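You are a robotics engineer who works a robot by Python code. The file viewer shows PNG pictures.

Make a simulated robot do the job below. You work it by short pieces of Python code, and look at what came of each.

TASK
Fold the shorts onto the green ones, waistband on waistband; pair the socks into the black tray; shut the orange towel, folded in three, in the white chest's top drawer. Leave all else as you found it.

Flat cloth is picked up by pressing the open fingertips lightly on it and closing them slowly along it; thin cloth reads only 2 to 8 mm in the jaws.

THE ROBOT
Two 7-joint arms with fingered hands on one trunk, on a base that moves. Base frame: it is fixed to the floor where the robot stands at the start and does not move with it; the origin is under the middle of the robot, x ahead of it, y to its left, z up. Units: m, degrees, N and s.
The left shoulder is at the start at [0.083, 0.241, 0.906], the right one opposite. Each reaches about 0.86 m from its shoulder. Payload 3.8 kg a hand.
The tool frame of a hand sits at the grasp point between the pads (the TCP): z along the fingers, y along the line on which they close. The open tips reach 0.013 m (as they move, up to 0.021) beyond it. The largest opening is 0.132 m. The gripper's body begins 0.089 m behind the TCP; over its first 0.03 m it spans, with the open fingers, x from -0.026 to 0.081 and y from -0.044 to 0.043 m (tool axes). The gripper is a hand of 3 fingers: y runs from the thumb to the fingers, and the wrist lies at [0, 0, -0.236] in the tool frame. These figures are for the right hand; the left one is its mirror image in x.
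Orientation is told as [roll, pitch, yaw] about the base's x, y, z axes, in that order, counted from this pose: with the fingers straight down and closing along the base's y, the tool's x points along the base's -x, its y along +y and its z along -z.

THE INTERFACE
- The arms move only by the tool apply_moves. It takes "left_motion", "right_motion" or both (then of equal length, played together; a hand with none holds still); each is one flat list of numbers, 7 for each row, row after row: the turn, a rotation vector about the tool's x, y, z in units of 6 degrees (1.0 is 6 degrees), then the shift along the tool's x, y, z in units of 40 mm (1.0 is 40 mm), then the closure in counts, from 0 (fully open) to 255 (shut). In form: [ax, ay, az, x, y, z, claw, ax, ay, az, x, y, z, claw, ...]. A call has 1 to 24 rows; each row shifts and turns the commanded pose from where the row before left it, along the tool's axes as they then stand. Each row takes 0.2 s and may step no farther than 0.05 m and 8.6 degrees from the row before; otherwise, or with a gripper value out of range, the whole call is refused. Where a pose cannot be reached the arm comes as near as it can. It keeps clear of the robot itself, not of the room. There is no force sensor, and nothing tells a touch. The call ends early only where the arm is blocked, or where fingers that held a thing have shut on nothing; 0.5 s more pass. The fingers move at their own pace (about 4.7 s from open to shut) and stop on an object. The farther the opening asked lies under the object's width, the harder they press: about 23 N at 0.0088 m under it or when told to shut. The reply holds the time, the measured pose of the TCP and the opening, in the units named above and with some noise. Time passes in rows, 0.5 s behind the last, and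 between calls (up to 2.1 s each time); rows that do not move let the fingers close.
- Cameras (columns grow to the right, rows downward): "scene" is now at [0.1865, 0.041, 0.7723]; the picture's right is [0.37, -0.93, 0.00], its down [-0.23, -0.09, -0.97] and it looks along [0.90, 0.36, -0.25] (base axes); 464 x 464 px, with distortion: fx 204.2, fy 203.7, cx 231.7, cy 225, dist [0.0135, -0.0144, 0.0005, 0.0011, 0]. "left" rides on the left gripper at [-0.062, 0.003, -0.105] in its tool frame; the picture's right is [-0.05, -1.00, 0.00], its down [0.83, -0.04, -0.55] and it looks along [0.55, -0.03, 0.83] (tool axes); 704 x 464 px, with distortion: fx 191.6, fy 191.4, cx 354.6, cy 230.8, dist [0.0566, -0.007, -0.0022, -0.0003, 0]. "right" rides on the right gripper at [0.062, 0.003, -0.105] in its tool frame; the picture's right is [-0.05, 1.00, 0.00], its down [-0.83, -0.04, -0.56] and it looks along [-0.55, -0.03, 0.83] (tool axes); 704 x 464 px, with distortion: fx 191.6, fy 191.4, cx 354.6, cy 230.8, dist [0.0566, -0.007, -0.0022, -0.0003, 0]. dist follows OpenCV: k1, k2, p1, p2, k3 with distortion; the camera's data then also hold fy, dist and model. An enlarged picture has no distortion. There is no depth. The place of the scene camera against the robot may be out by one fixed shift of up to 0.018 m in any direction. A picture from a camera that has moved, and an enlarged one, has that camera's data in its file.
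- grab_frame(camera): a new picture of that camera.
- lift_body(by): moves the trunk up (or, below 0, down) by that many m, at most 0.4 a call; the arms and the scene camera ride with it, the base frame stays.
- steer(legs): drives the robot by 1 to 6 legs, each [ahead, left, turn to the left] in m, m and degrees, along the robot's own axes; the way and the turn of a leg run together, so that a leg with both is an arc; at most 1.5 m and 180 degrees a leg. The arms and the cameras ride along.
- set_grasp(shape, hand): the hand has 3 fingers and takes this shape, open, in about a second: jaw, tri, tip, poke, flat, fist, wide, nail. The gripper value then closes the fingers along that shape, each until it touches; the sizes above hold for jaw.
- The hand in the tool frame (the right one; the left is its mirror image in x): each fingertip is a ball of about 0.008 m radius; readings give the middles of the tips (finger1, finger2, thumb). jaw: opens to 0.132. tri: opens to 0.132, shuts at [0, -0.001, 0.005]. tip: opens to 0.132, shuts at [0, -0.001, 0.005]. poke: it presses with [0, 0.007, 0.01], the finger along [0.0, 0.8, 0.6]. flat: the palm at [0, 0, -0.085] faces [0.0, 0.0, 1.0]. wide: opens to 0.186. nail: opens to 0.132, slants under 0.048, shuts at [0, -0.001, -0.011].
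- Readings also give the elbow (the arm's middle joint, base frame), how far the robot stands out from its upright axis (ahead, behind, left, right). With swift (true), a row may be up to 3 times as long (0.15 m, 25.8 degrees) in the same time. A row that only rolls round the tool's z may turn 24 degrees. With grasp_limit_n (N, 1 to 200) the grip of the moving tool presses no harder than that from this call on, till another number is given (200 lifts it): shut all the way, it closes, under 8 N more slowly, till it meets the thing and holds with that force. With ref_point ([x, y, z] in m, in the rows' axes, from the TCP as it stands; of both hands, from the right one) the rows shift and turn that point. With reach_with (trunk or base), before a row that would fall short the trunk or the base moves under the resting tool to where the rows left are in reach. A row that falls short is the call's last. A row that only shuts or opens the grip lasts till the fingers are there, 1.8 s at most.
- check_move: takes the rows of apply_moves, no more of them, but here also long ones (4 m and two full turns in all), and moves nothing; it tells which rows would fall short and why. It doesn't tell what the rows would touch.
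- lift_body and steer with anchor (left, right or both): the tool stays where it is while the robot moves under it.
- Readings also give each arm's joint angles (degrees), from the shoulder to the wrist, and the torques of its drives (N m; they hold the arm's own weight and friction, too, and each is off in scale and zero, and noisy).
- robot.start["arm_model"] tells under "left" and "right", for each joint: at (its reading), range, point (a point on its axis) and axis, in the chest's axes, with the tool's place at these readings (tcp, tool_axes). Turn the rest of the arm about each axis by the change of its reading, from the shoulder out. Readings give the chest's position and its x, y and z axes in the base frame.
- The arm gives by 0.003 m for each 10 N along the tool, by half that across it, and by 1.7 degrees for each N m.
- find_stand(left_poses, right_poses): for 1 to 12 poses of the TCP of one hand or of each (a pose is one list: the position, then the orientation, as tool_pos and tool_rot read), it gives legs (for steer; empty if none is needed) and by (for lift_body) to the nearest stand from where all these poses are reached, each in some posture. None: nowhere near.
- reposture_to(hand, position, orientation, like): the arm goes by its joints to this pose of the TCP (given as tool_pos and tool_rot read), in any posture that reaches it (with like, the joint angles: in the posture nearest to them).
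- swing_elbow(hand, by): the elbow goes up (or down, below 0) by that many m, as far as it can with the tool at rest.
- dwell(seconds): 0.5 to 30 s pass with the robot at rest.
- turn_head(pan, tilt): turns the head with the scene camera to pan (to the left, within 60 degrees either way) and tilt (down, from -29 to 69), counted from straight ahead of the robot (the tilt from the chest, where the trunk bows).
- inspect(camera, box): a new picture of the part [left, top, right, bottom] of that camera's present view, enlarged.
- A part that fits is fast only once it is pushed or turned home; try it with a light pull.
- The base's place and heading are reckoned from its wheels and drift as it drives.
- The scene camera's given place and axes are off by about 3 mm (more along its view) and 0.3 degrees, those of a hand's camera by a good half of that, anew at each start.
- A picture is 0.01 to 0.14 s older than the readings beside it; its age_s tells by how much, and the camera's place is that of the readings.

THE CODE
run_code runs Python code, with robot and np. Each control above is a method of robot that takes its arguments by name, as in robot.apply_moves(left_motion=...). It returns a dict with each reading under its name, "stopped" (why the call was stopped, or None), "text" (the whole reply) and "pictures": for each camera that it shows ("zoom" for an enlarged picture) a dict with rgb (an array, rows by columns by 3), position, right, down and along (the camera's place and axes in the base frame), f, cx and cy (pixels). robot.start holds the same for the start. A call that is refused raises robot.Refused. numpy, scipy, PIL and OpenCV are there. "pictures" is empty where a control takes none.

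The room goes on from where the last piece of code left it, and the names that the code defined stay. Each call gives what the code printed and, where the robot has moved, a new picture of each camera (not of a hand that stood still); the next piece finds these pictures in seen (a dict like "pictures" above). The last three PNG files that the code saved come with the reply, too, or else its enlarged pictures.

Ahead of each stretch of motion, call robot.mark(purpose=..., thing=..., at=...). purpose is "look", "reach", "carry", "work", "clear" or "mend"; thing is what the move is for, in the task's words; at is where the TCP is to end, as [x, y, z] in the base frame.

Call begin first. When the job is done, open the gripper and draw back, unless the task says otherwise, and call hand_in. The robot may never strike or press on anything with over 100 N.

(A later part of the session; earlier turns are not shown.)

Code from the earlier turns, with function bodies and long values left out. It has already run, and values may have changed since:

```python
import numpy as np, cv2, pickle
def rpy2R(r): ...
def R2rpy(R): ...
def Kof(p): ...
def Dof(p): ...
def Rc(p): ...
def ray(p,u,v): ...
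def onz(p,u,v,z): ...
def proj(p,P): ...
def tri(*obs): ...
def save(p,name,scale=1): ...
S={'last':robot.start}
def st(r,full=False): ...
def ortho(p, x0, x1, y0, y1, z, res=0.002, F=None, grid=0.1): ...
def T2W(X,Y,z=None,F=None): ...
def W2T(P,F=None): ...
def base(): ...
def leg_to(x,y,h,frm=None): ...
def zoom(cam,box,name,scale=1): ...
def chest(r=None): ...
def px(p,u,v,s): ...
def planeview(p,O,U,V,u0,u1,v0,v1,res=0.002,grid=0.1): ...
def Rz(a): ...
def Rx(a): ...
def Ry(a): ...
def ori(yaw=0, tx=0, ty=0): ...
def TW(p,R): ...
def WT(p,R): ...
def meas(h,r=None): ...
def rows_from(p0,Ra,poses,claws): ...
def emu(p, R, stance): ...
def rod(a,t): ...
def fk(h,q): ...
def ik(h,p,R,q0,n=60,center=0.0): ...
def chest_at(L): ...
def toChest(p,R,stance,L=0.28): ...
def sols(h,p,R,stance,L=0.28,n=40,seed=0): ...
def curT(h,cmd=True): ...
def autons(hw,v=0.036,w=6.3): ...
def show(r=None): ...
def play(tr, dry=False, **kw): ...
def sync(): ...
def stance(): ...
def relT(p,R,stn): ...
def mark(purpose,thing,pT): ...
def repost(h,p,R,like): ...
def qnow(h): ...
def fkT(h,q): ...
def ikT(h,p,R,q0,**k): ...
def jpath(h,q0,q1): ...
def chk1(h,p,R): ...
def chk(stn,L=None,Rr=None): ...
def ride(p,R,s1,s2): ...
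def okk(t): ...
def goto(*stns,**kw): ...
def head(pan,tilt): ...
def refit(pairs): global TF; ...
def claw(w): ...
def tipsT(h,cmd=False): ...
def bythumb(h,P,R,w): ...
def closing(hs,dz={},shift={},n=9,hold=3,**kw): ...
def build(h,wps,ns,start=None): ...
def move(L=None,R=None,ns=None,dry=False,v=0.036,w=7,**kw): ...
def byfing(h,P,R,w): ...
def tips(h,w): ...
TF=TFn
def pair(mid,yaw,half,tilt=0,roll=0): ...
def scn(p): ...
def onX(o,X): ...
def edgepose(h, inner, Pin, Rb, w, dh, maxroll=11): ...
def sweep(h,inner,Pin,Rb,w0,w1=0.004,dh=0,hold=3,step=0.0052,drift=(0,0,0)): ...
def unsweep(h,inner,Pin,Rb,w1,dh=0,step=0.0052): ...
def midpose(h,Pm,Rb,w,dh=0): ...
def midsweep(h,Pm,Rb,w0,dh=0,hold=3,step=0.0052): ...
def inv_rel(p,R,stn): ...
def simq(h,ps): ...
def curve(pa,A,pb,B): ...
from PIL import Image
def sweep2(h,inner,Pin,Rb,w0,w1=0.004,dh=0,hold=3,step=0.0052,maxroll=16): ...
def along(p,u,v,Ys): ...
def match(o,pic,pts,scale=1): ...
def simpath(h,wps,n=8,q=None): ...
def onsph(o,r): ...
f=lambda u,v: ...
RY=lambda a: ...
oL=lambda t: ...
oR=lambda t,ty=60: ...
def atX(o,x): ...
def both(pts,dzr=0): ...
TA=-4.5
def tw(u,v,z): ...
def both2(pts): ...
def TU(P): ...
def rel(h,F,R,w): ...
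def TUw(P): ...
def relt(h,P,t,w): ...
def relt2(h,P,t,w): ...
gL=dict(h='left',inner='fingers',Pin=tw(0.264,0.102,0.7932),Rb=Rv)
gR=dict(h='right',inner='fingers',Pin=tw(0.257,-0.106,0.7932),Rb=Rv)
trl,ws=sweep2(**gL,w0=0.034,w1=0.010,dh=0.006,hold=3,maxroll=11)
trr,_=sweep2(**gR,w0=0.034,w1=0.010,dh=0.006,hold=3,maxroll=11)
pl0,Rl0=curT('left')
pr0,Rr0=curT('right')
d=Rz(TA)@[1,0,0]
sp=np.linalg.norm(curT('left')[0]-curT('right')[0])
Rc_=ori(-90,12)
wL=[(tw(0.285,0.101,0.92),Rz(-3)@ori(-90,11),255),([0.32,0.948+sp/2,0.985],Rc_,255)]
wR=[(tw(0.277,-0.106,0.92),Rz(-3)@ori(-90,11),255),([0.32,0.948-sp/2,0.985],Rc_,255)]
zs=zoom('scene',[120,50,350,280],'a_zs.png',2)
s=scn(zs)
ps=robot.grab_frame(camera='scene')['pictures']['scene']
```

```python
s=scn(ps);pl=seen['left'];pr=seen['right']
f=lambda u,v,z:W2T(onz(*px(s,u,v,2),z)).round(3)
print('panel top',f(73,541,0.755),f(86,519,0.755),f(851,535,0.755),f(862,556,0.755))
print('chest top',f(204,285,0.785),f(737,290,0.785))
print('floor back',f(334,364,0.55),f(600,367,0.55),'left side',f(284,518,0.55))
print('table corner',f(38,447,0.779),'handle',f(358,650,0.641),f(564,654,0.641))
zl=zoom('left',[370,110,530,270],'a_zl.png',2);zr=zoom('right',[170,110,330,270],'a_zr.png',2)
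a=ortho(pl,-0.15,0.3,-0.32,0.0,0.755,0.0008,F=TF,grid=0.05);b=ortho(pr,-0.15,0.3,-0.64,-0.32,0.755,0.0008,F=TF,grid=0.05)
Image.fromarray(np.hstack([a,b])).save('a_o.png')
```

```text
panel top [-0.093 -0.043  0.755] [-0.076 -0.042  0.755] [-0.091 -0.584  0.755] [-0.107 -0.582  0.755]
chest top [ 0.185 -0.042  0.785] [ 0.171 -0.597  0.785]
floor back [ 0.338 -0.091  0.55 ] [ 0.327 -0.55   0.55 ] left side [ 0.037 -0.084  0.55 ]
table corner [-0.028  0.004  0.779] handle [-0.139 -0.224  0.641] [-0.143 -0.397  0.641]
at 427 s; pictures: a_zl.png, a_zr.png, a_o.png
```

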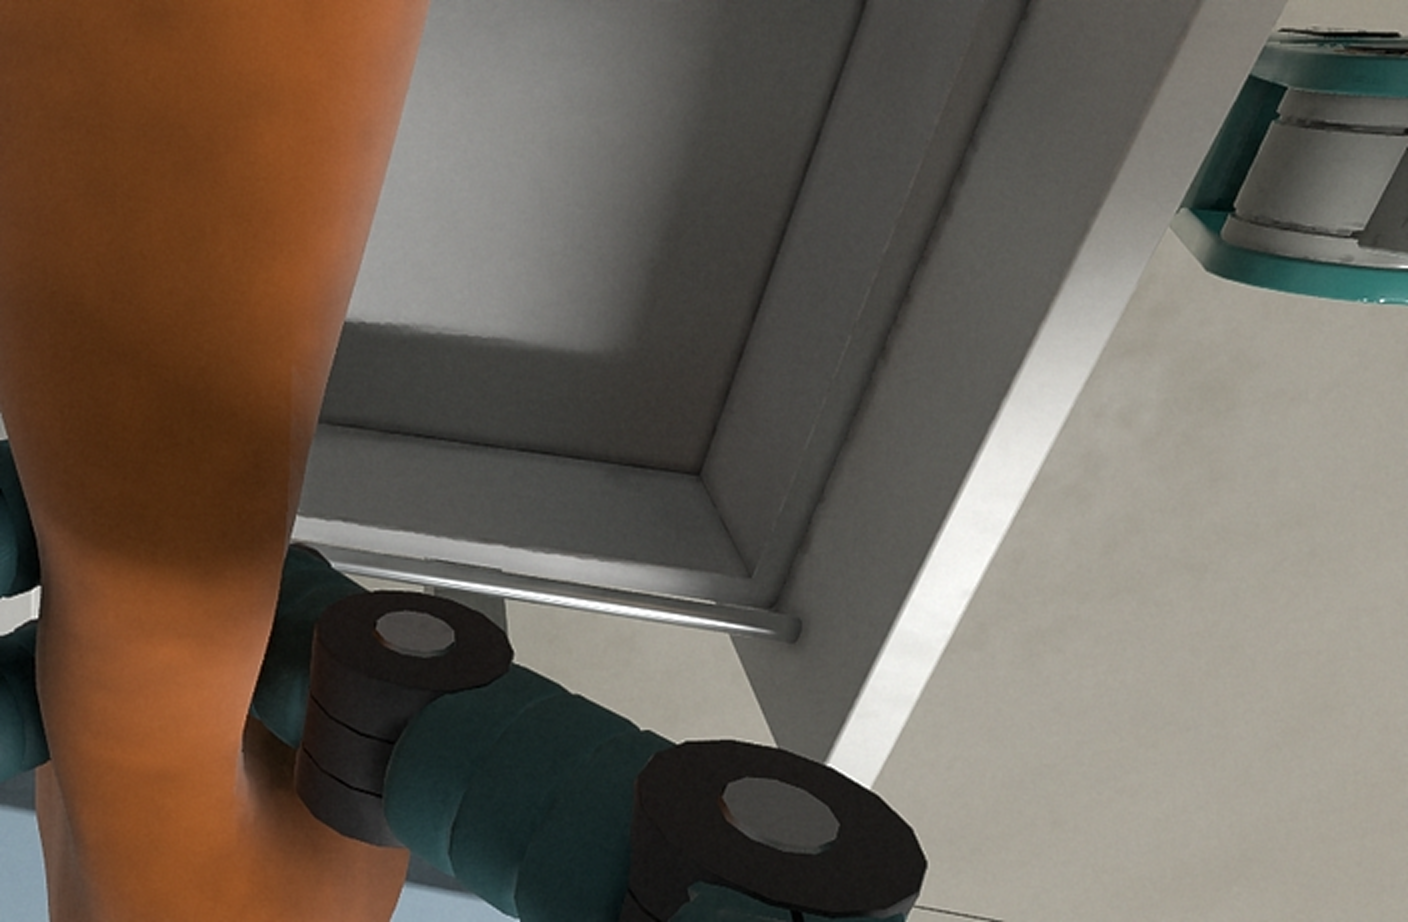

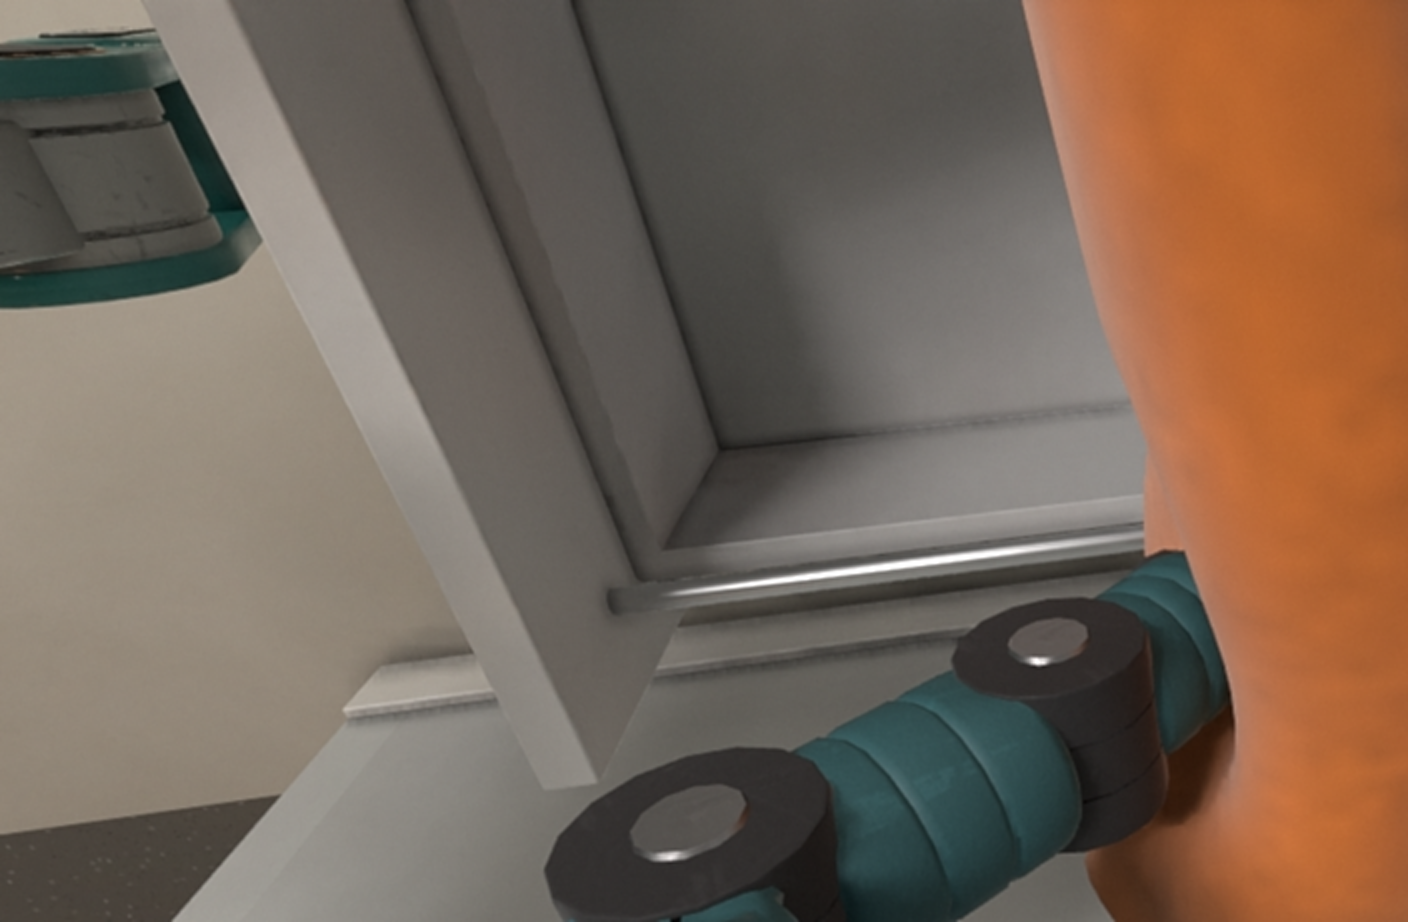

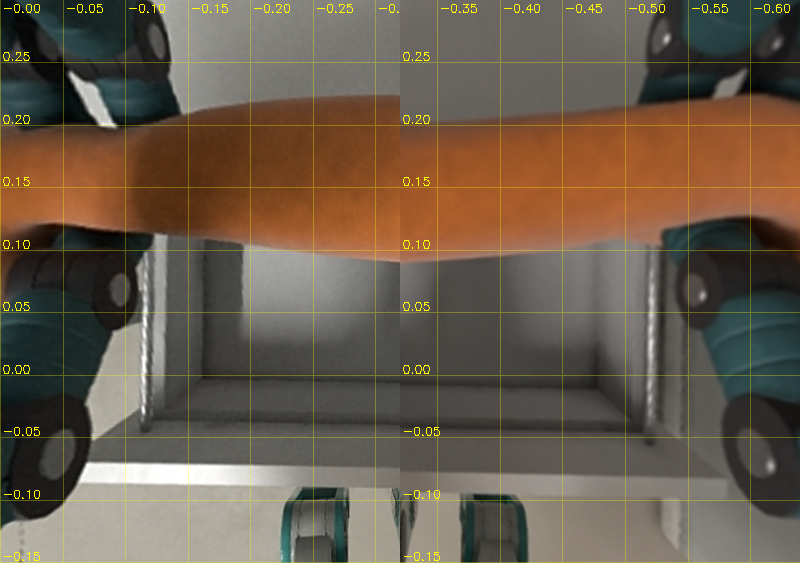

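```python
def plane(p,a,b,sc):
    o,d1=ray(*px(p,*a,sc));_,d2=ray(*px(p,*b,sc));n=np.cross(d1,d2);return o,n/np.linalg.norm(n)
def hit(o3,pl_):
    o,d=ray(*o3);t=((pl_[0]-o)@pl_[1])/(d@pl_[1]);return W2T(o+t*d).round(3)
for a,b in [((598,782),(851,535)),((543,788),(862,556))]:
    X,e=tri(px(zr,*a,2),px(s,*b,2));print('panel',W2T(X).round(3),e)
zs=zoom('scene',[100,140,380,280],'a_zs.png',2);s2=scn(zs)
PL=plane(s,(334,364),(284,518),2)
print('floor FL',hit(px(zl,702,474,2),PL),hit(px(zl,320,425,2),PL))
for z in (0.54,0.55,0.56,0.57): print(z,W2T(onz(*px(zl,702,474,2),z)).round(3),W2T(onz(*px(zr,720,449,2),z)).round(3),f(334,364,z),f(600,367,z))
for z in (0.64,0.66,0.68): print('box top',z,W2T(onz(*px(zl,752,577,2),z)).round(3),W2T(onz(*px(zr,665,548,2),z)).round(3),W2T(onz(*px(zl,778,608,2),z)).round(3),W2T(onz(*px(zr,640,582,2),z)).round(3))
X,e=tri((pr,568,207),(s,*px(s,737,290,2)[1:]));print(e)
print('chest back',W2T(onz(pr,568,207,0.785)),W2T(onz(pl,133,204,0.785)))
```

```text
panel [-0.088 -0.589  0.747] [0.0016, 0.0016]
panel [-0.104 -0.587  0.748] [0.0014, 0.0014]
floor FL [-0.052 -0.1    0.585] [ 0.117 -0.095  0.569]
0.54 [-0.065 -0.083  0.54 ] [-0.076 -0.549  0.54 ] [ 0.35  -0.086  0.54 ] [ 0.339 -0.556  0.54 ]
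0.55 [-0.062 -0.087  0.55 ] [-0.073 -0.545  0.55 ] [ 0.338 -0.091  0.55 ] [ 0.327 -0.55   0.55 ]
0.56 [-0.059 -0.091  0.56 ] [-0.07  -0.542  0.56 ] [ 0.326 -0.095  0.56 ] [ 0.315 -0.545  0.56 ]
0.57 [-0.057 -0.094  0.57 ] [-0.067 -0.539  0.57 ] [ 0.314 -0.1    0.57 ] [ 0.304 -0.54   0.57 ]
box top 0.64 [-0.068 -0.079  0.64 ] [-0.079 -0.553  0.64 ] [-0.082 -0.067  0.64 ] [-0.093 -0.565  0.64 ]
box top 0.66 [-0.061 -0.088  0.66 ] [-0.071 -0.544  0.66 ] [-0.075 -0.076  0.66 ] [-0.084 -0.557  0.66 ]
box top 0.68 [-0.054 -0.097  0.68 ] [-0.063 -0.536  0.68 ] [-0.067 -0.086  0.68 ] [-0.076 -0.548  0.68 ]
[0.1045, 0.1045]
chest back [ 0.641 -0.605  0.785] [ 0.657 -0.053  0.785]
at 427 s; pictures: a_zs.png
```

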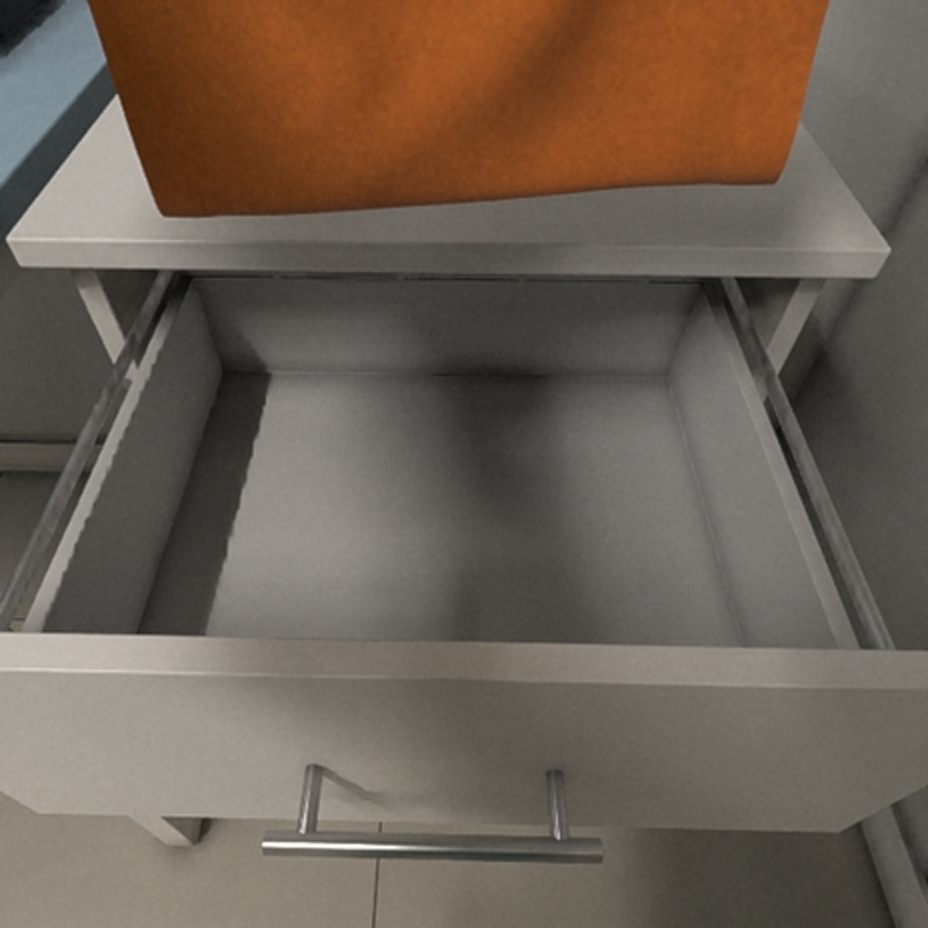

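```python
DA=-1.4;DO=np.array([0.0,-0.316])
def dw(x,y,z): return np.r_[DO,0]+Rz(DA)@[x,y,0]+[0,0,z]
def bothD(pts,c=255):
    return [(dw(x,sp/2,z+dz),Rz(DA)@ori(-90,t),c) for x,z,t,dz in pts],[(dw(x,-sp/2,z-dz),Rz(DA)@ori(-90,t),c) for x,z,t,dz in pts]
down=[(0.098,0.90,22,0.002),(0.105,0.80,32,0.005),(0.138,0.712,40,0.006)]
lay=[(0.135,0.682,38,0.006),(0.112,0.652,30,0.005),(0.072,0.612,16,0.003),(0.036,0.580,6,0)]
wL,wR=bothD(down+lay)
print(chk(stance(),[w[:2] for w in wL],[w[:2] for w in wR]))
for x in simpath('left',wL,4):print('L',x)
for x in simpath('right',wR,4):print('R',x)
# clearance of the hands from the chest top's edge and the front panel
def clear(p,R):
    pts=[(y,z) for y,z in [(0.02,0),(0.035,-0.025),(0.05,-0.055),(0.046,-0.09),(0.046,-0.14),(0.042,-0.2),(0.055,-0.24)]]
    far=np.array([p+R@[0,y,z] for y,z in pts]);near=np.array([p+R@[0,-y,z] for y,z in pts])
    def dist(P,x,z0,z1,sgn):
        Q=np.vstack([np.linspace(a,b,8) for a,b in zip(P[:-1],P[1:])]);dx=sgn*(x-Q[:,0]);dz=np.maximum(0,np.maximum(z0-Q[:,2],Q[:,2]-z1))
        return np.where(dz>0,np.hypot(np.maximum(dx,0),dz),dx).min()
    return round(dist(far,0.175,0.758,0.786,1),3),round(dist(near,-0.078,0.55,0.752,-1),3),round(dist(near,-0.065,0.55,0.665,-1),3)
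ns=[3,4,4,2,2,3,3]
print([clear(*x) for x in build('left',wL,ns)[0]])
```

```text
every row is in reach
L ([93, 50, -92, 107, -113, 66, -97], 0.0)
L ([82, 44, -98, 104, -140, 62, -83], 0.0)
L ([72, 35, -100, 88, -159, 55, -76], 0.0)
L ([70, 33, -102, 83, -158, 52, -76], 0.0)
L ([70, 31, -103, 79, -148, 48, -82], 0.0)
L ([70, 28, -105, 71, -126, 43, -98], 0.0)
L ([66, 24, -104, 63, -111, 44, -113], 0.0)
R ([115, 42, -119, 106, 76, -47, 95], 0.0)
R ([97, 36, -117, 102, 43, -53, 115], 0.0)
R ([80, 29, -113, 85, 24, -53, 117], 0.0)
R ([74, 28, -108, 79, 24, -52, 111], 0.0)
R ([71, 27, -105, 76, 32, -49, 101], 0.0)
R ([68, 25, -103, 69, 53, -46, 84], 0.0)
R ([64, 22, -99, 62, 65, -48, 69], 0.0)
[(np.float64(0.189), np.float64(0.265), np.float64(0.331)), (np.float64(0.162), np.float64(0.237), np.float64(0.3)), (np.float64(0.136), np.float64(0.211), np.float64(0.273)), (np.float64(0.113), np.float64(0.189), np.float64(0.251)), (np.float64(0.093), np.float64(0.168), np.float64(0.23)), (np.float64(0.074), np.float64(0.15), np.float64(0.21)), (np.float64(0.059), np.float64(0.135), np.float64(0.189)), (np.float64(0.045), np.float64(0.128), np.float64(0.172)), (np.float64(0.033), np.float64(0.123), np.float64(0.16)), (np.float64(0.024), np.float64(0.113), np.float64(0.153)), (np.float64(0.023), np.float64(0.101), np.float64(0.145)), (np.float64(0.026), np.float64(0.094), np.float64(0.137)), (np.float64(0.031), np.float64(0.087), np.float64(0.128)), (np.float64(0.038), np.float64(0.083), np.float64(0.119)), (np.float64(0.053), np.float64(0.076), np.float64(0.105)), (np.float64(0.068), np.float64(0.072), np.float64(0.094)), (np.float64(0.081), np.float64(0.068), np.float64(0.083)), (np.float64(0.09), np.float64(0.065), np.float64(0.074)), (np.float64(0.1), np.float64(0.059), np.float64(0.062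)), (np.float64(0.108), np.float64(0.054), np.float64(0.052)), (np.float64(0.11), np.float64(0.055), np.float64(0.048))]
at 427 s; pictures: scene
```

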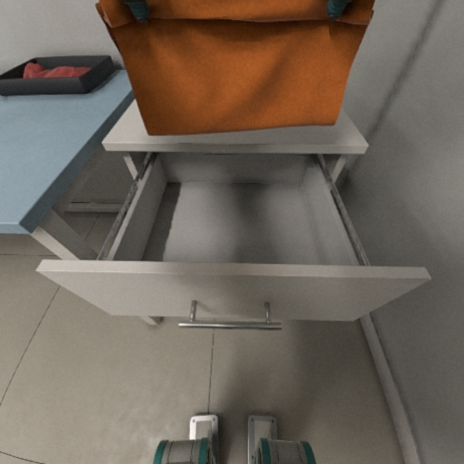

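```python
mark('carry','the orange towel',(wL[-1][0]+wR[-1][0])/2+[0,sp/2,0])
move(L=wL[:3],R=wR[:3],ns=[4,4,5],dry=True)
move(L=wL[:3],R=wR[:3],ns=[4,4,5])
print(W2T(S['last']['left_elbow']),W2T(S['last']['right_elbow']))
zs=zoom('scene',[120,90,350,280],'a_zs.png',2)
```

```text
rows [4, 4, 5]
every row is in reach
t 429.6 stopped None stance [-0.404 -0.325] -0.1 trunk [-0.48, 0.001]
  left [ 0.14  -0.216  0.718] dev mm [-0.8 -0.6  0.2] deg [ 0.2  0.1 -0.2] w 0.0128 q [  71   36  -99   88 -159   56  -77]
  right [ 0.135 -0.423  0.706] dev mm [-0.5  0.4  0.4] deg [ 0.3 -0.  -0.1] w 0.0145 q [  88   24 -126   85   26  -49  130]
[-0.096  0.017  1.072] [-0.066 -0.587  1.131]
at 430 s; pictures: scene, right, left, a_zs.png
```

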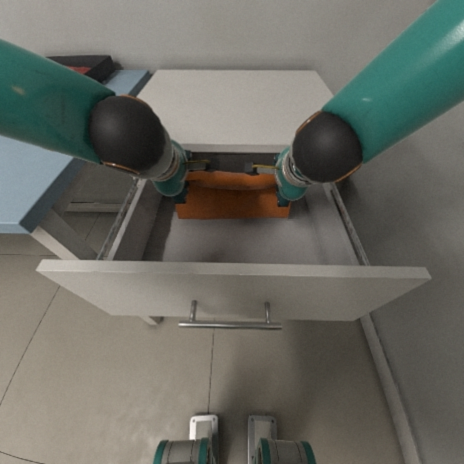

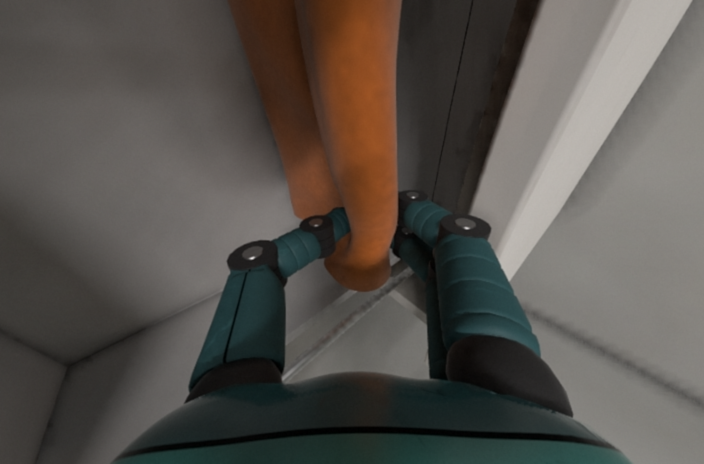

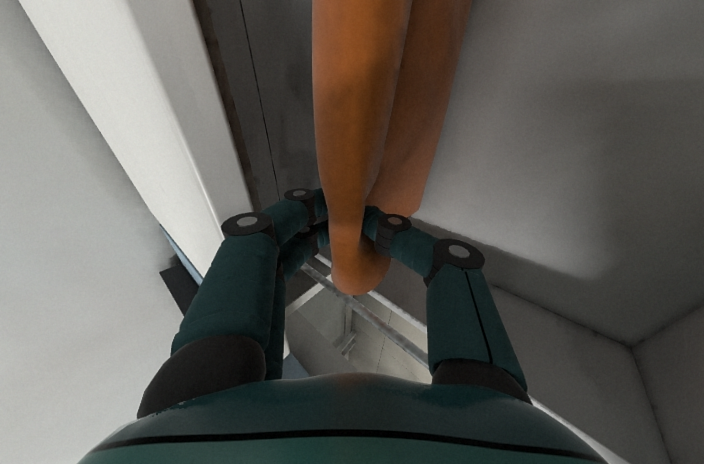

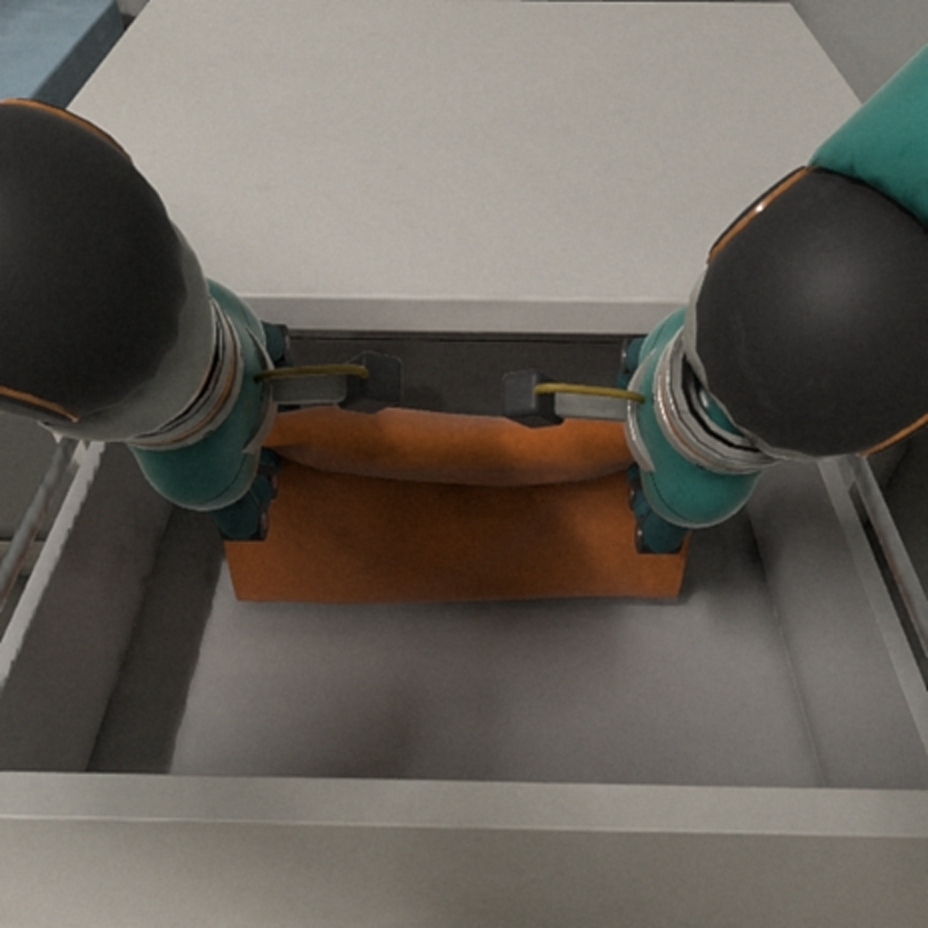

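```python
s2=scn(zs);pl2=seen['left'];pr2=seen['right']
for a,b in [((pl2,421,216),px(s2,238,599,2)),((pr2,298,218),px(s2,678,596,2)),((pl2,633,346),px(zl,702,474,2)),((pr2,68,366),px(zr,720,449,2))]:
    X,e=tri(a,b);print(W2T(X).round(3),e)
```

```text
[ 0.139 -0.169  0.59 ] [0.0018, 0.0018]
[ 0.141 -0.47   0.591] [0.0022, 0.0022]
[-0.063 -0.088  0.552] [0.0012, 0.0012]
[-0.072 -0.541  0.559] [0.0018, 0.0018]
at 430 s; pictures: none, as the robot has not moved
```

```python
lay=[(0.149,0.682,42,0.006),(0.125,0.665,36,0.006),(0.087,0.637,24,0.004),(0.052,0.60,12,0.002),(0.036,0.579,7,0)]
wL,wR=bothD(lay);ns=[2,2,3,3,2]
print(min(c[0] for c in [clear(*x) for x in build('left',wL,ns)[0]]))
move(L=wL,R=wR,ns=ns,dry=True)
move(L=wL,R=wR,ns=ns)
print(tipsT('left'),tipsT('right'))
zs=zoom('scene',[120,130,350,300],'a_zs.png',2)
```

```text
0.021
rows [2, 2, 3, 3, 2]
every row is in reach
t 434.0 stopped None stance [-0.404 -0.325] -0.1 trunk [-0.48, 0.001]
  left [ 0.039 -0.214  0.582] dev mm [ 0.6 -1.5  3. ] deg [-0.1 -0.2 -0.1] w 0.0121 q [  67   24 -106   64 -112   43 -110]
  right [ 0.033 -0.421  0.58 ] dev mm [-0.2 -0.   0.9] deg [ 0.1 -0.2  0.1] w 0.0129 q [  75   18 -122   63   78  -34   78]
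[[ 0.051 -0.225  0.58 ]
 [ 0.052 -0.201  0.579]
 [ 0.028 -0.214  0.577]] [[ 0.047 -0.409  0.577]
 [ 0.046 -0.433  0.577]
 [ 0.022 -0.421  0.576]]
at 434 s; pictures: scene, right, left, a_zs.png
```

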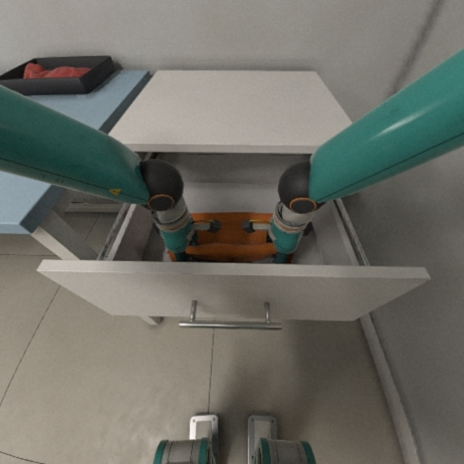

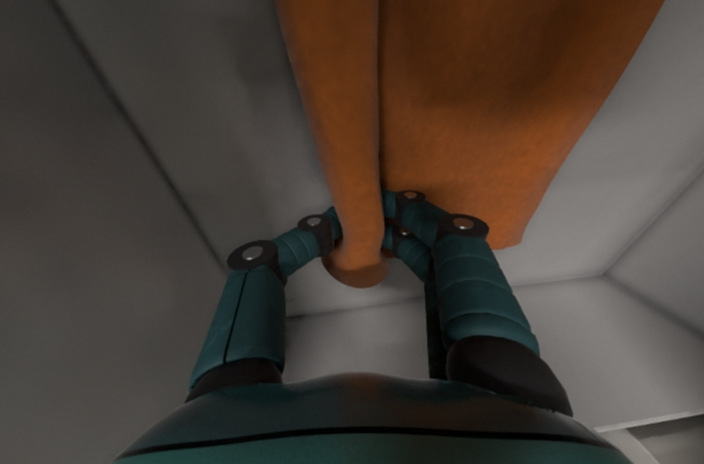

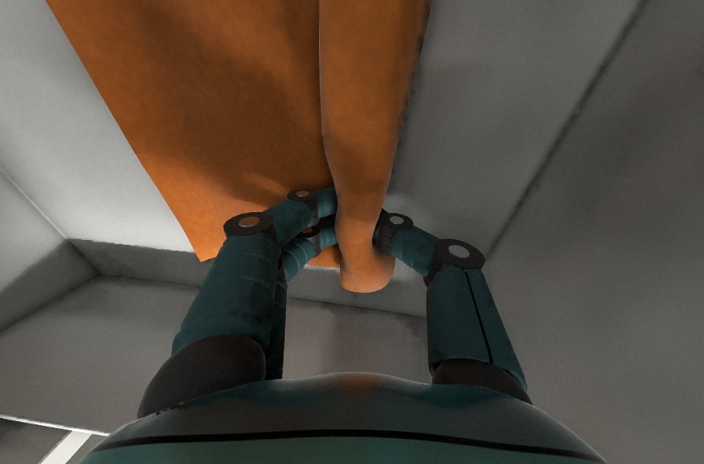

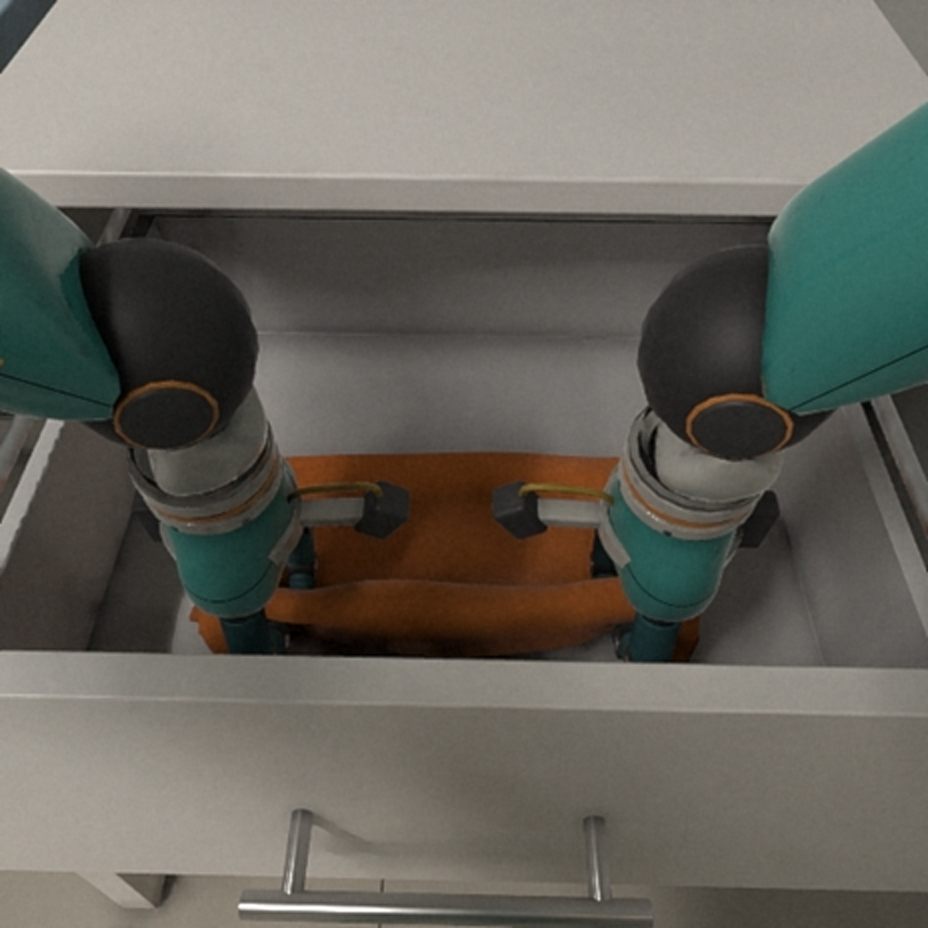

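```python
FLc=curT('left')[0]+curT('left')[1]@tips('left',0.014)[:2].mean(0);FRc=curT('right')[0]+curT('right')[1]@tips('right',0.014)[:2].mean(0)
def relf(h,F,t,w): 
    R=Rz(DA)@ori(-90,t);return (byfing(h,F,R,w),R,claw(w))
wL=[relf('left',FLc,6,0.022),relf('left',FLc,2,0.05)];wR=[relf('right',FRc,6,0.022),relf('right',FRc,2,0.05)]
print([w[0].round(3) for w in wL])
mark('clear','the orange towel',wL[-1][0])
move(L=wL,R=wR,ns=[2,6],dry=True)
move(L=wL,R=wR,ns=[2,6])
print(tipsT('left'),tipsT('right'))
pl=robot.grab_frame(camera='left')['pictures']['left'];pr=robot.grab_frame(camera='right')['pictures']['right']
def bright(p,name,g=0.65,sc=2):
    im=(255*(p['rgb']/255.)**g).astype('u1');Image.fromarray(im).resize((im.shape[1]*sc,im.shape[0]*sc),Image.LANCZOS).save(name)
bright(pl,'a_left.png');bright(pr,'a_right.png')
```

```text
[array([ 0.034, -0.213,  0.579]), array([ 0.017, -0.212,  0.581])]
rows [2, 6]
every row is in reach
t 436.1 stopped None stance [-0.404 -0.325] -0.1 trunk [-0.48, 0.001]
  left [ 0.017 -0.213  0.583] dev mm [-0.  -1.1  1.6] deg [-0.3 -0.3 -0.1] w 0.0558 q [  67   25 -105   66 -107   45 -114]
  right [ 0.012 -0.42   0.582] dev mm [-0.1  0.   0.5] deg [-0.   0.  -0.1] w 0.0547 q [  75   18 -121   64   86  -36   72]
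[[ 0.056 -0.226  0.579]
 [ 0.057 -0.202  0.579]
 [-0.017 -0.212  0.577]] [[ 0.05  -0.409  0.578]
 [ 0.049 -0.433  0.577]
 [-0.022 -0.42   0.577]]
at 437 s; pictures: scene, right, left, a_left.png, a_right.png
```

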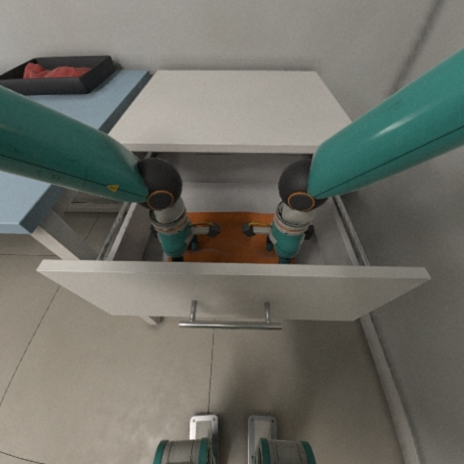

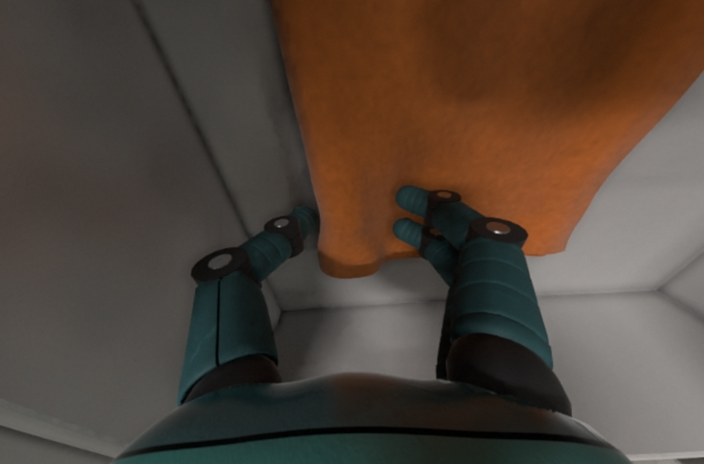

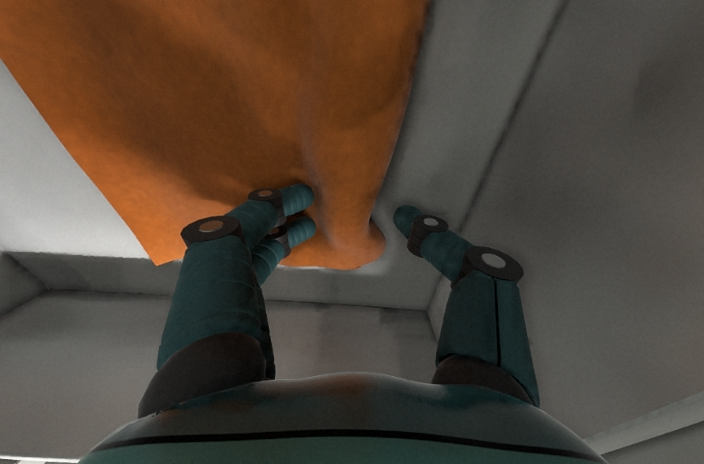

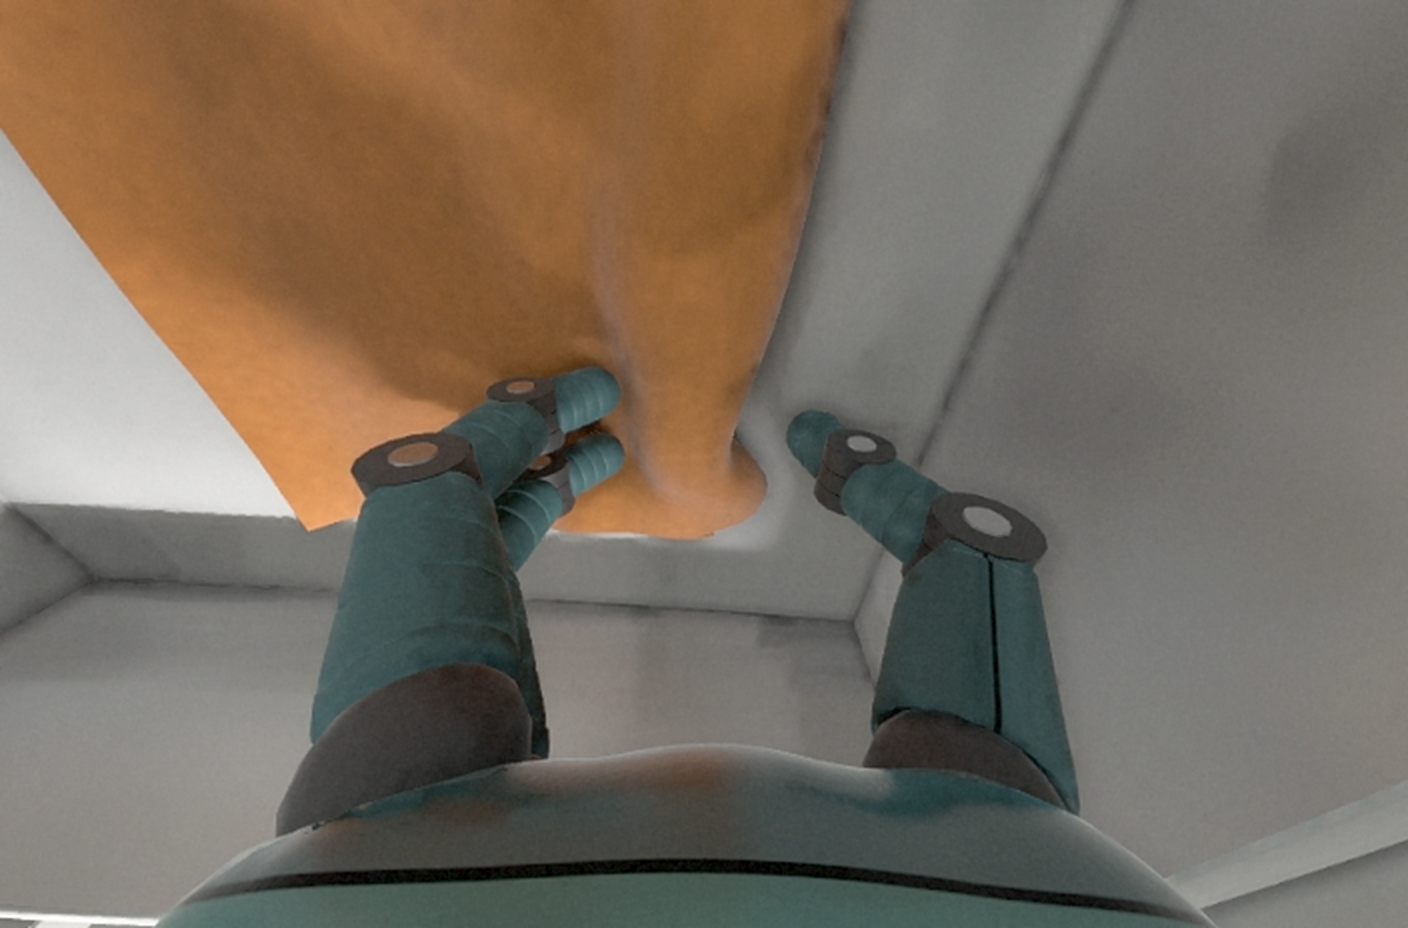

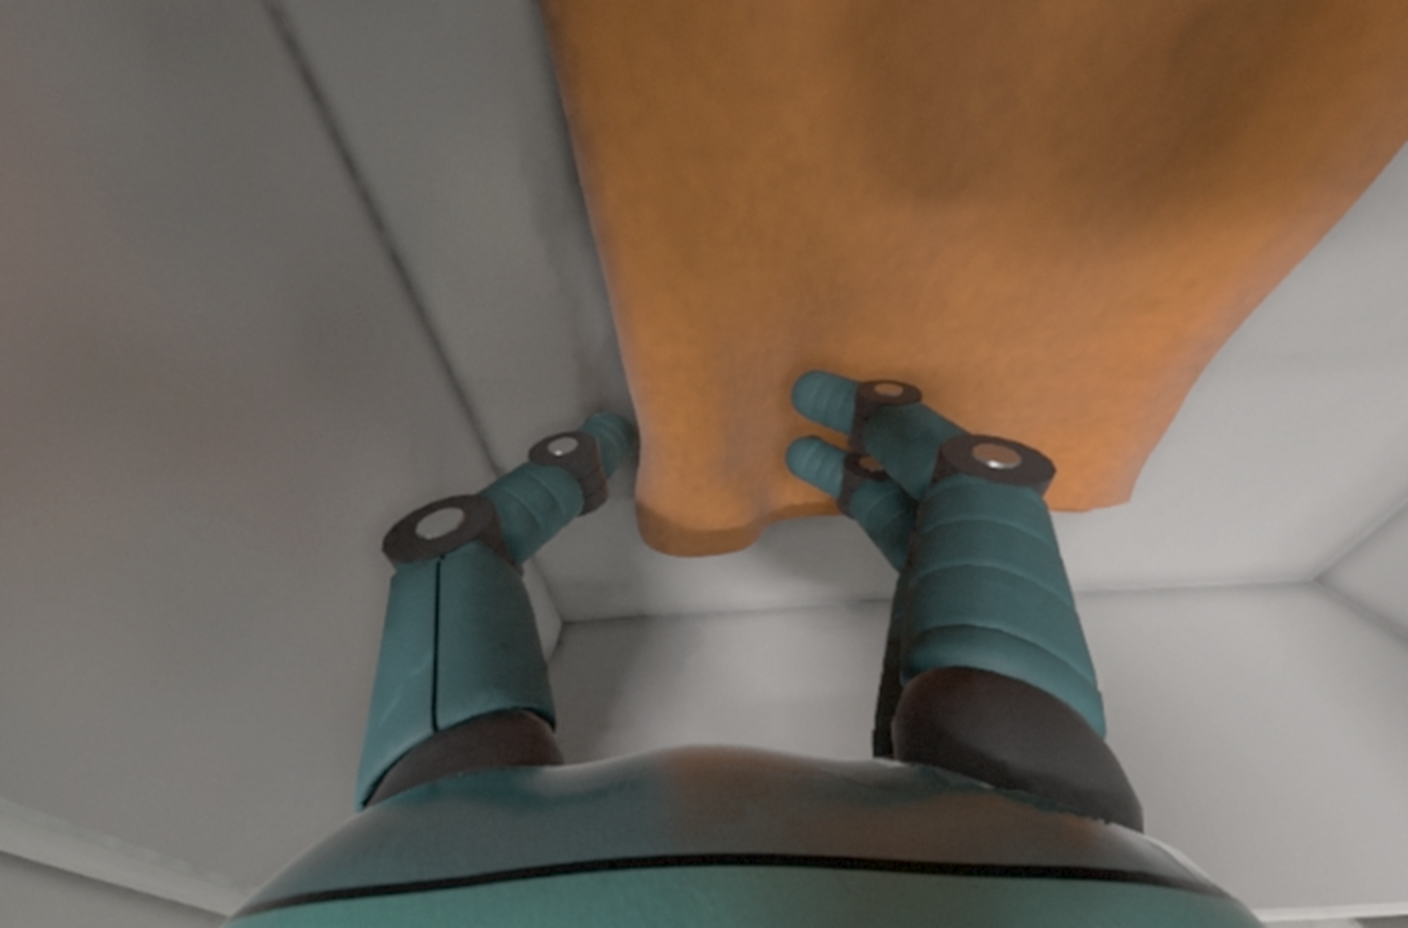

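```python
pl0,Rl0=curT('left');pr0,Rr0=curT('right')
wL=[(pl0+[0,0,0.04],Rl0,claw(0.05)),(pl0+[0.02,0.01,0.14],Rl0,claw(0.05))];wR=[(pr0+[-0.001,0,0.04],Rr0,claw(0.05)),(pr0+[0.02,-0.01,0.14],Rr0,claw(0.05))]
mark('clear','the orange towel',wL[-1][0])
move(L=wL,R=wR,ns=[2,3])
pl=robot.grab_frame(camera='left')['pictures']['left'];pr=robot.grab_frame(camera='right')['pictures']['right']
bright(pl,'a_left.png');bright(pr,'a_right.png')
a=ortho(pl,-0.1,0.25,-0.316,-0.08,0.572,0.0005,F=TF,grid=0.05);b=ortho(pr,-0.1,0.25,-0.55,-0.316,0.572,0.0005,F=TF,grid=0.05)
Image.fromarray((255*(np.hstack([a,b])/255.)**0.65).astype('u1')).save('a_o.png')
```

```text
t 438.8 stopped None stance [-0.404 -0.325] -0.1 trunk [-0.48, 0.001]
  left [ 0.037 -0.202  0.721] dev mm [-0.4  0.1  0.1] deg [-0.2  0.   0. ] w 0.0493 q [  80   39 -102   88 -102   55 -110]
  right [ 0.033 -0.43   0.721] dev mm [ 0.6  0.5 -0.1] deg [-0.1  0.1 -0.2] w 0.05 q [  93   32 -119   87   90  -43   76]
at 439 s; pictures: scene, right, left, a_left.png, a_right.png, a_o.png
```

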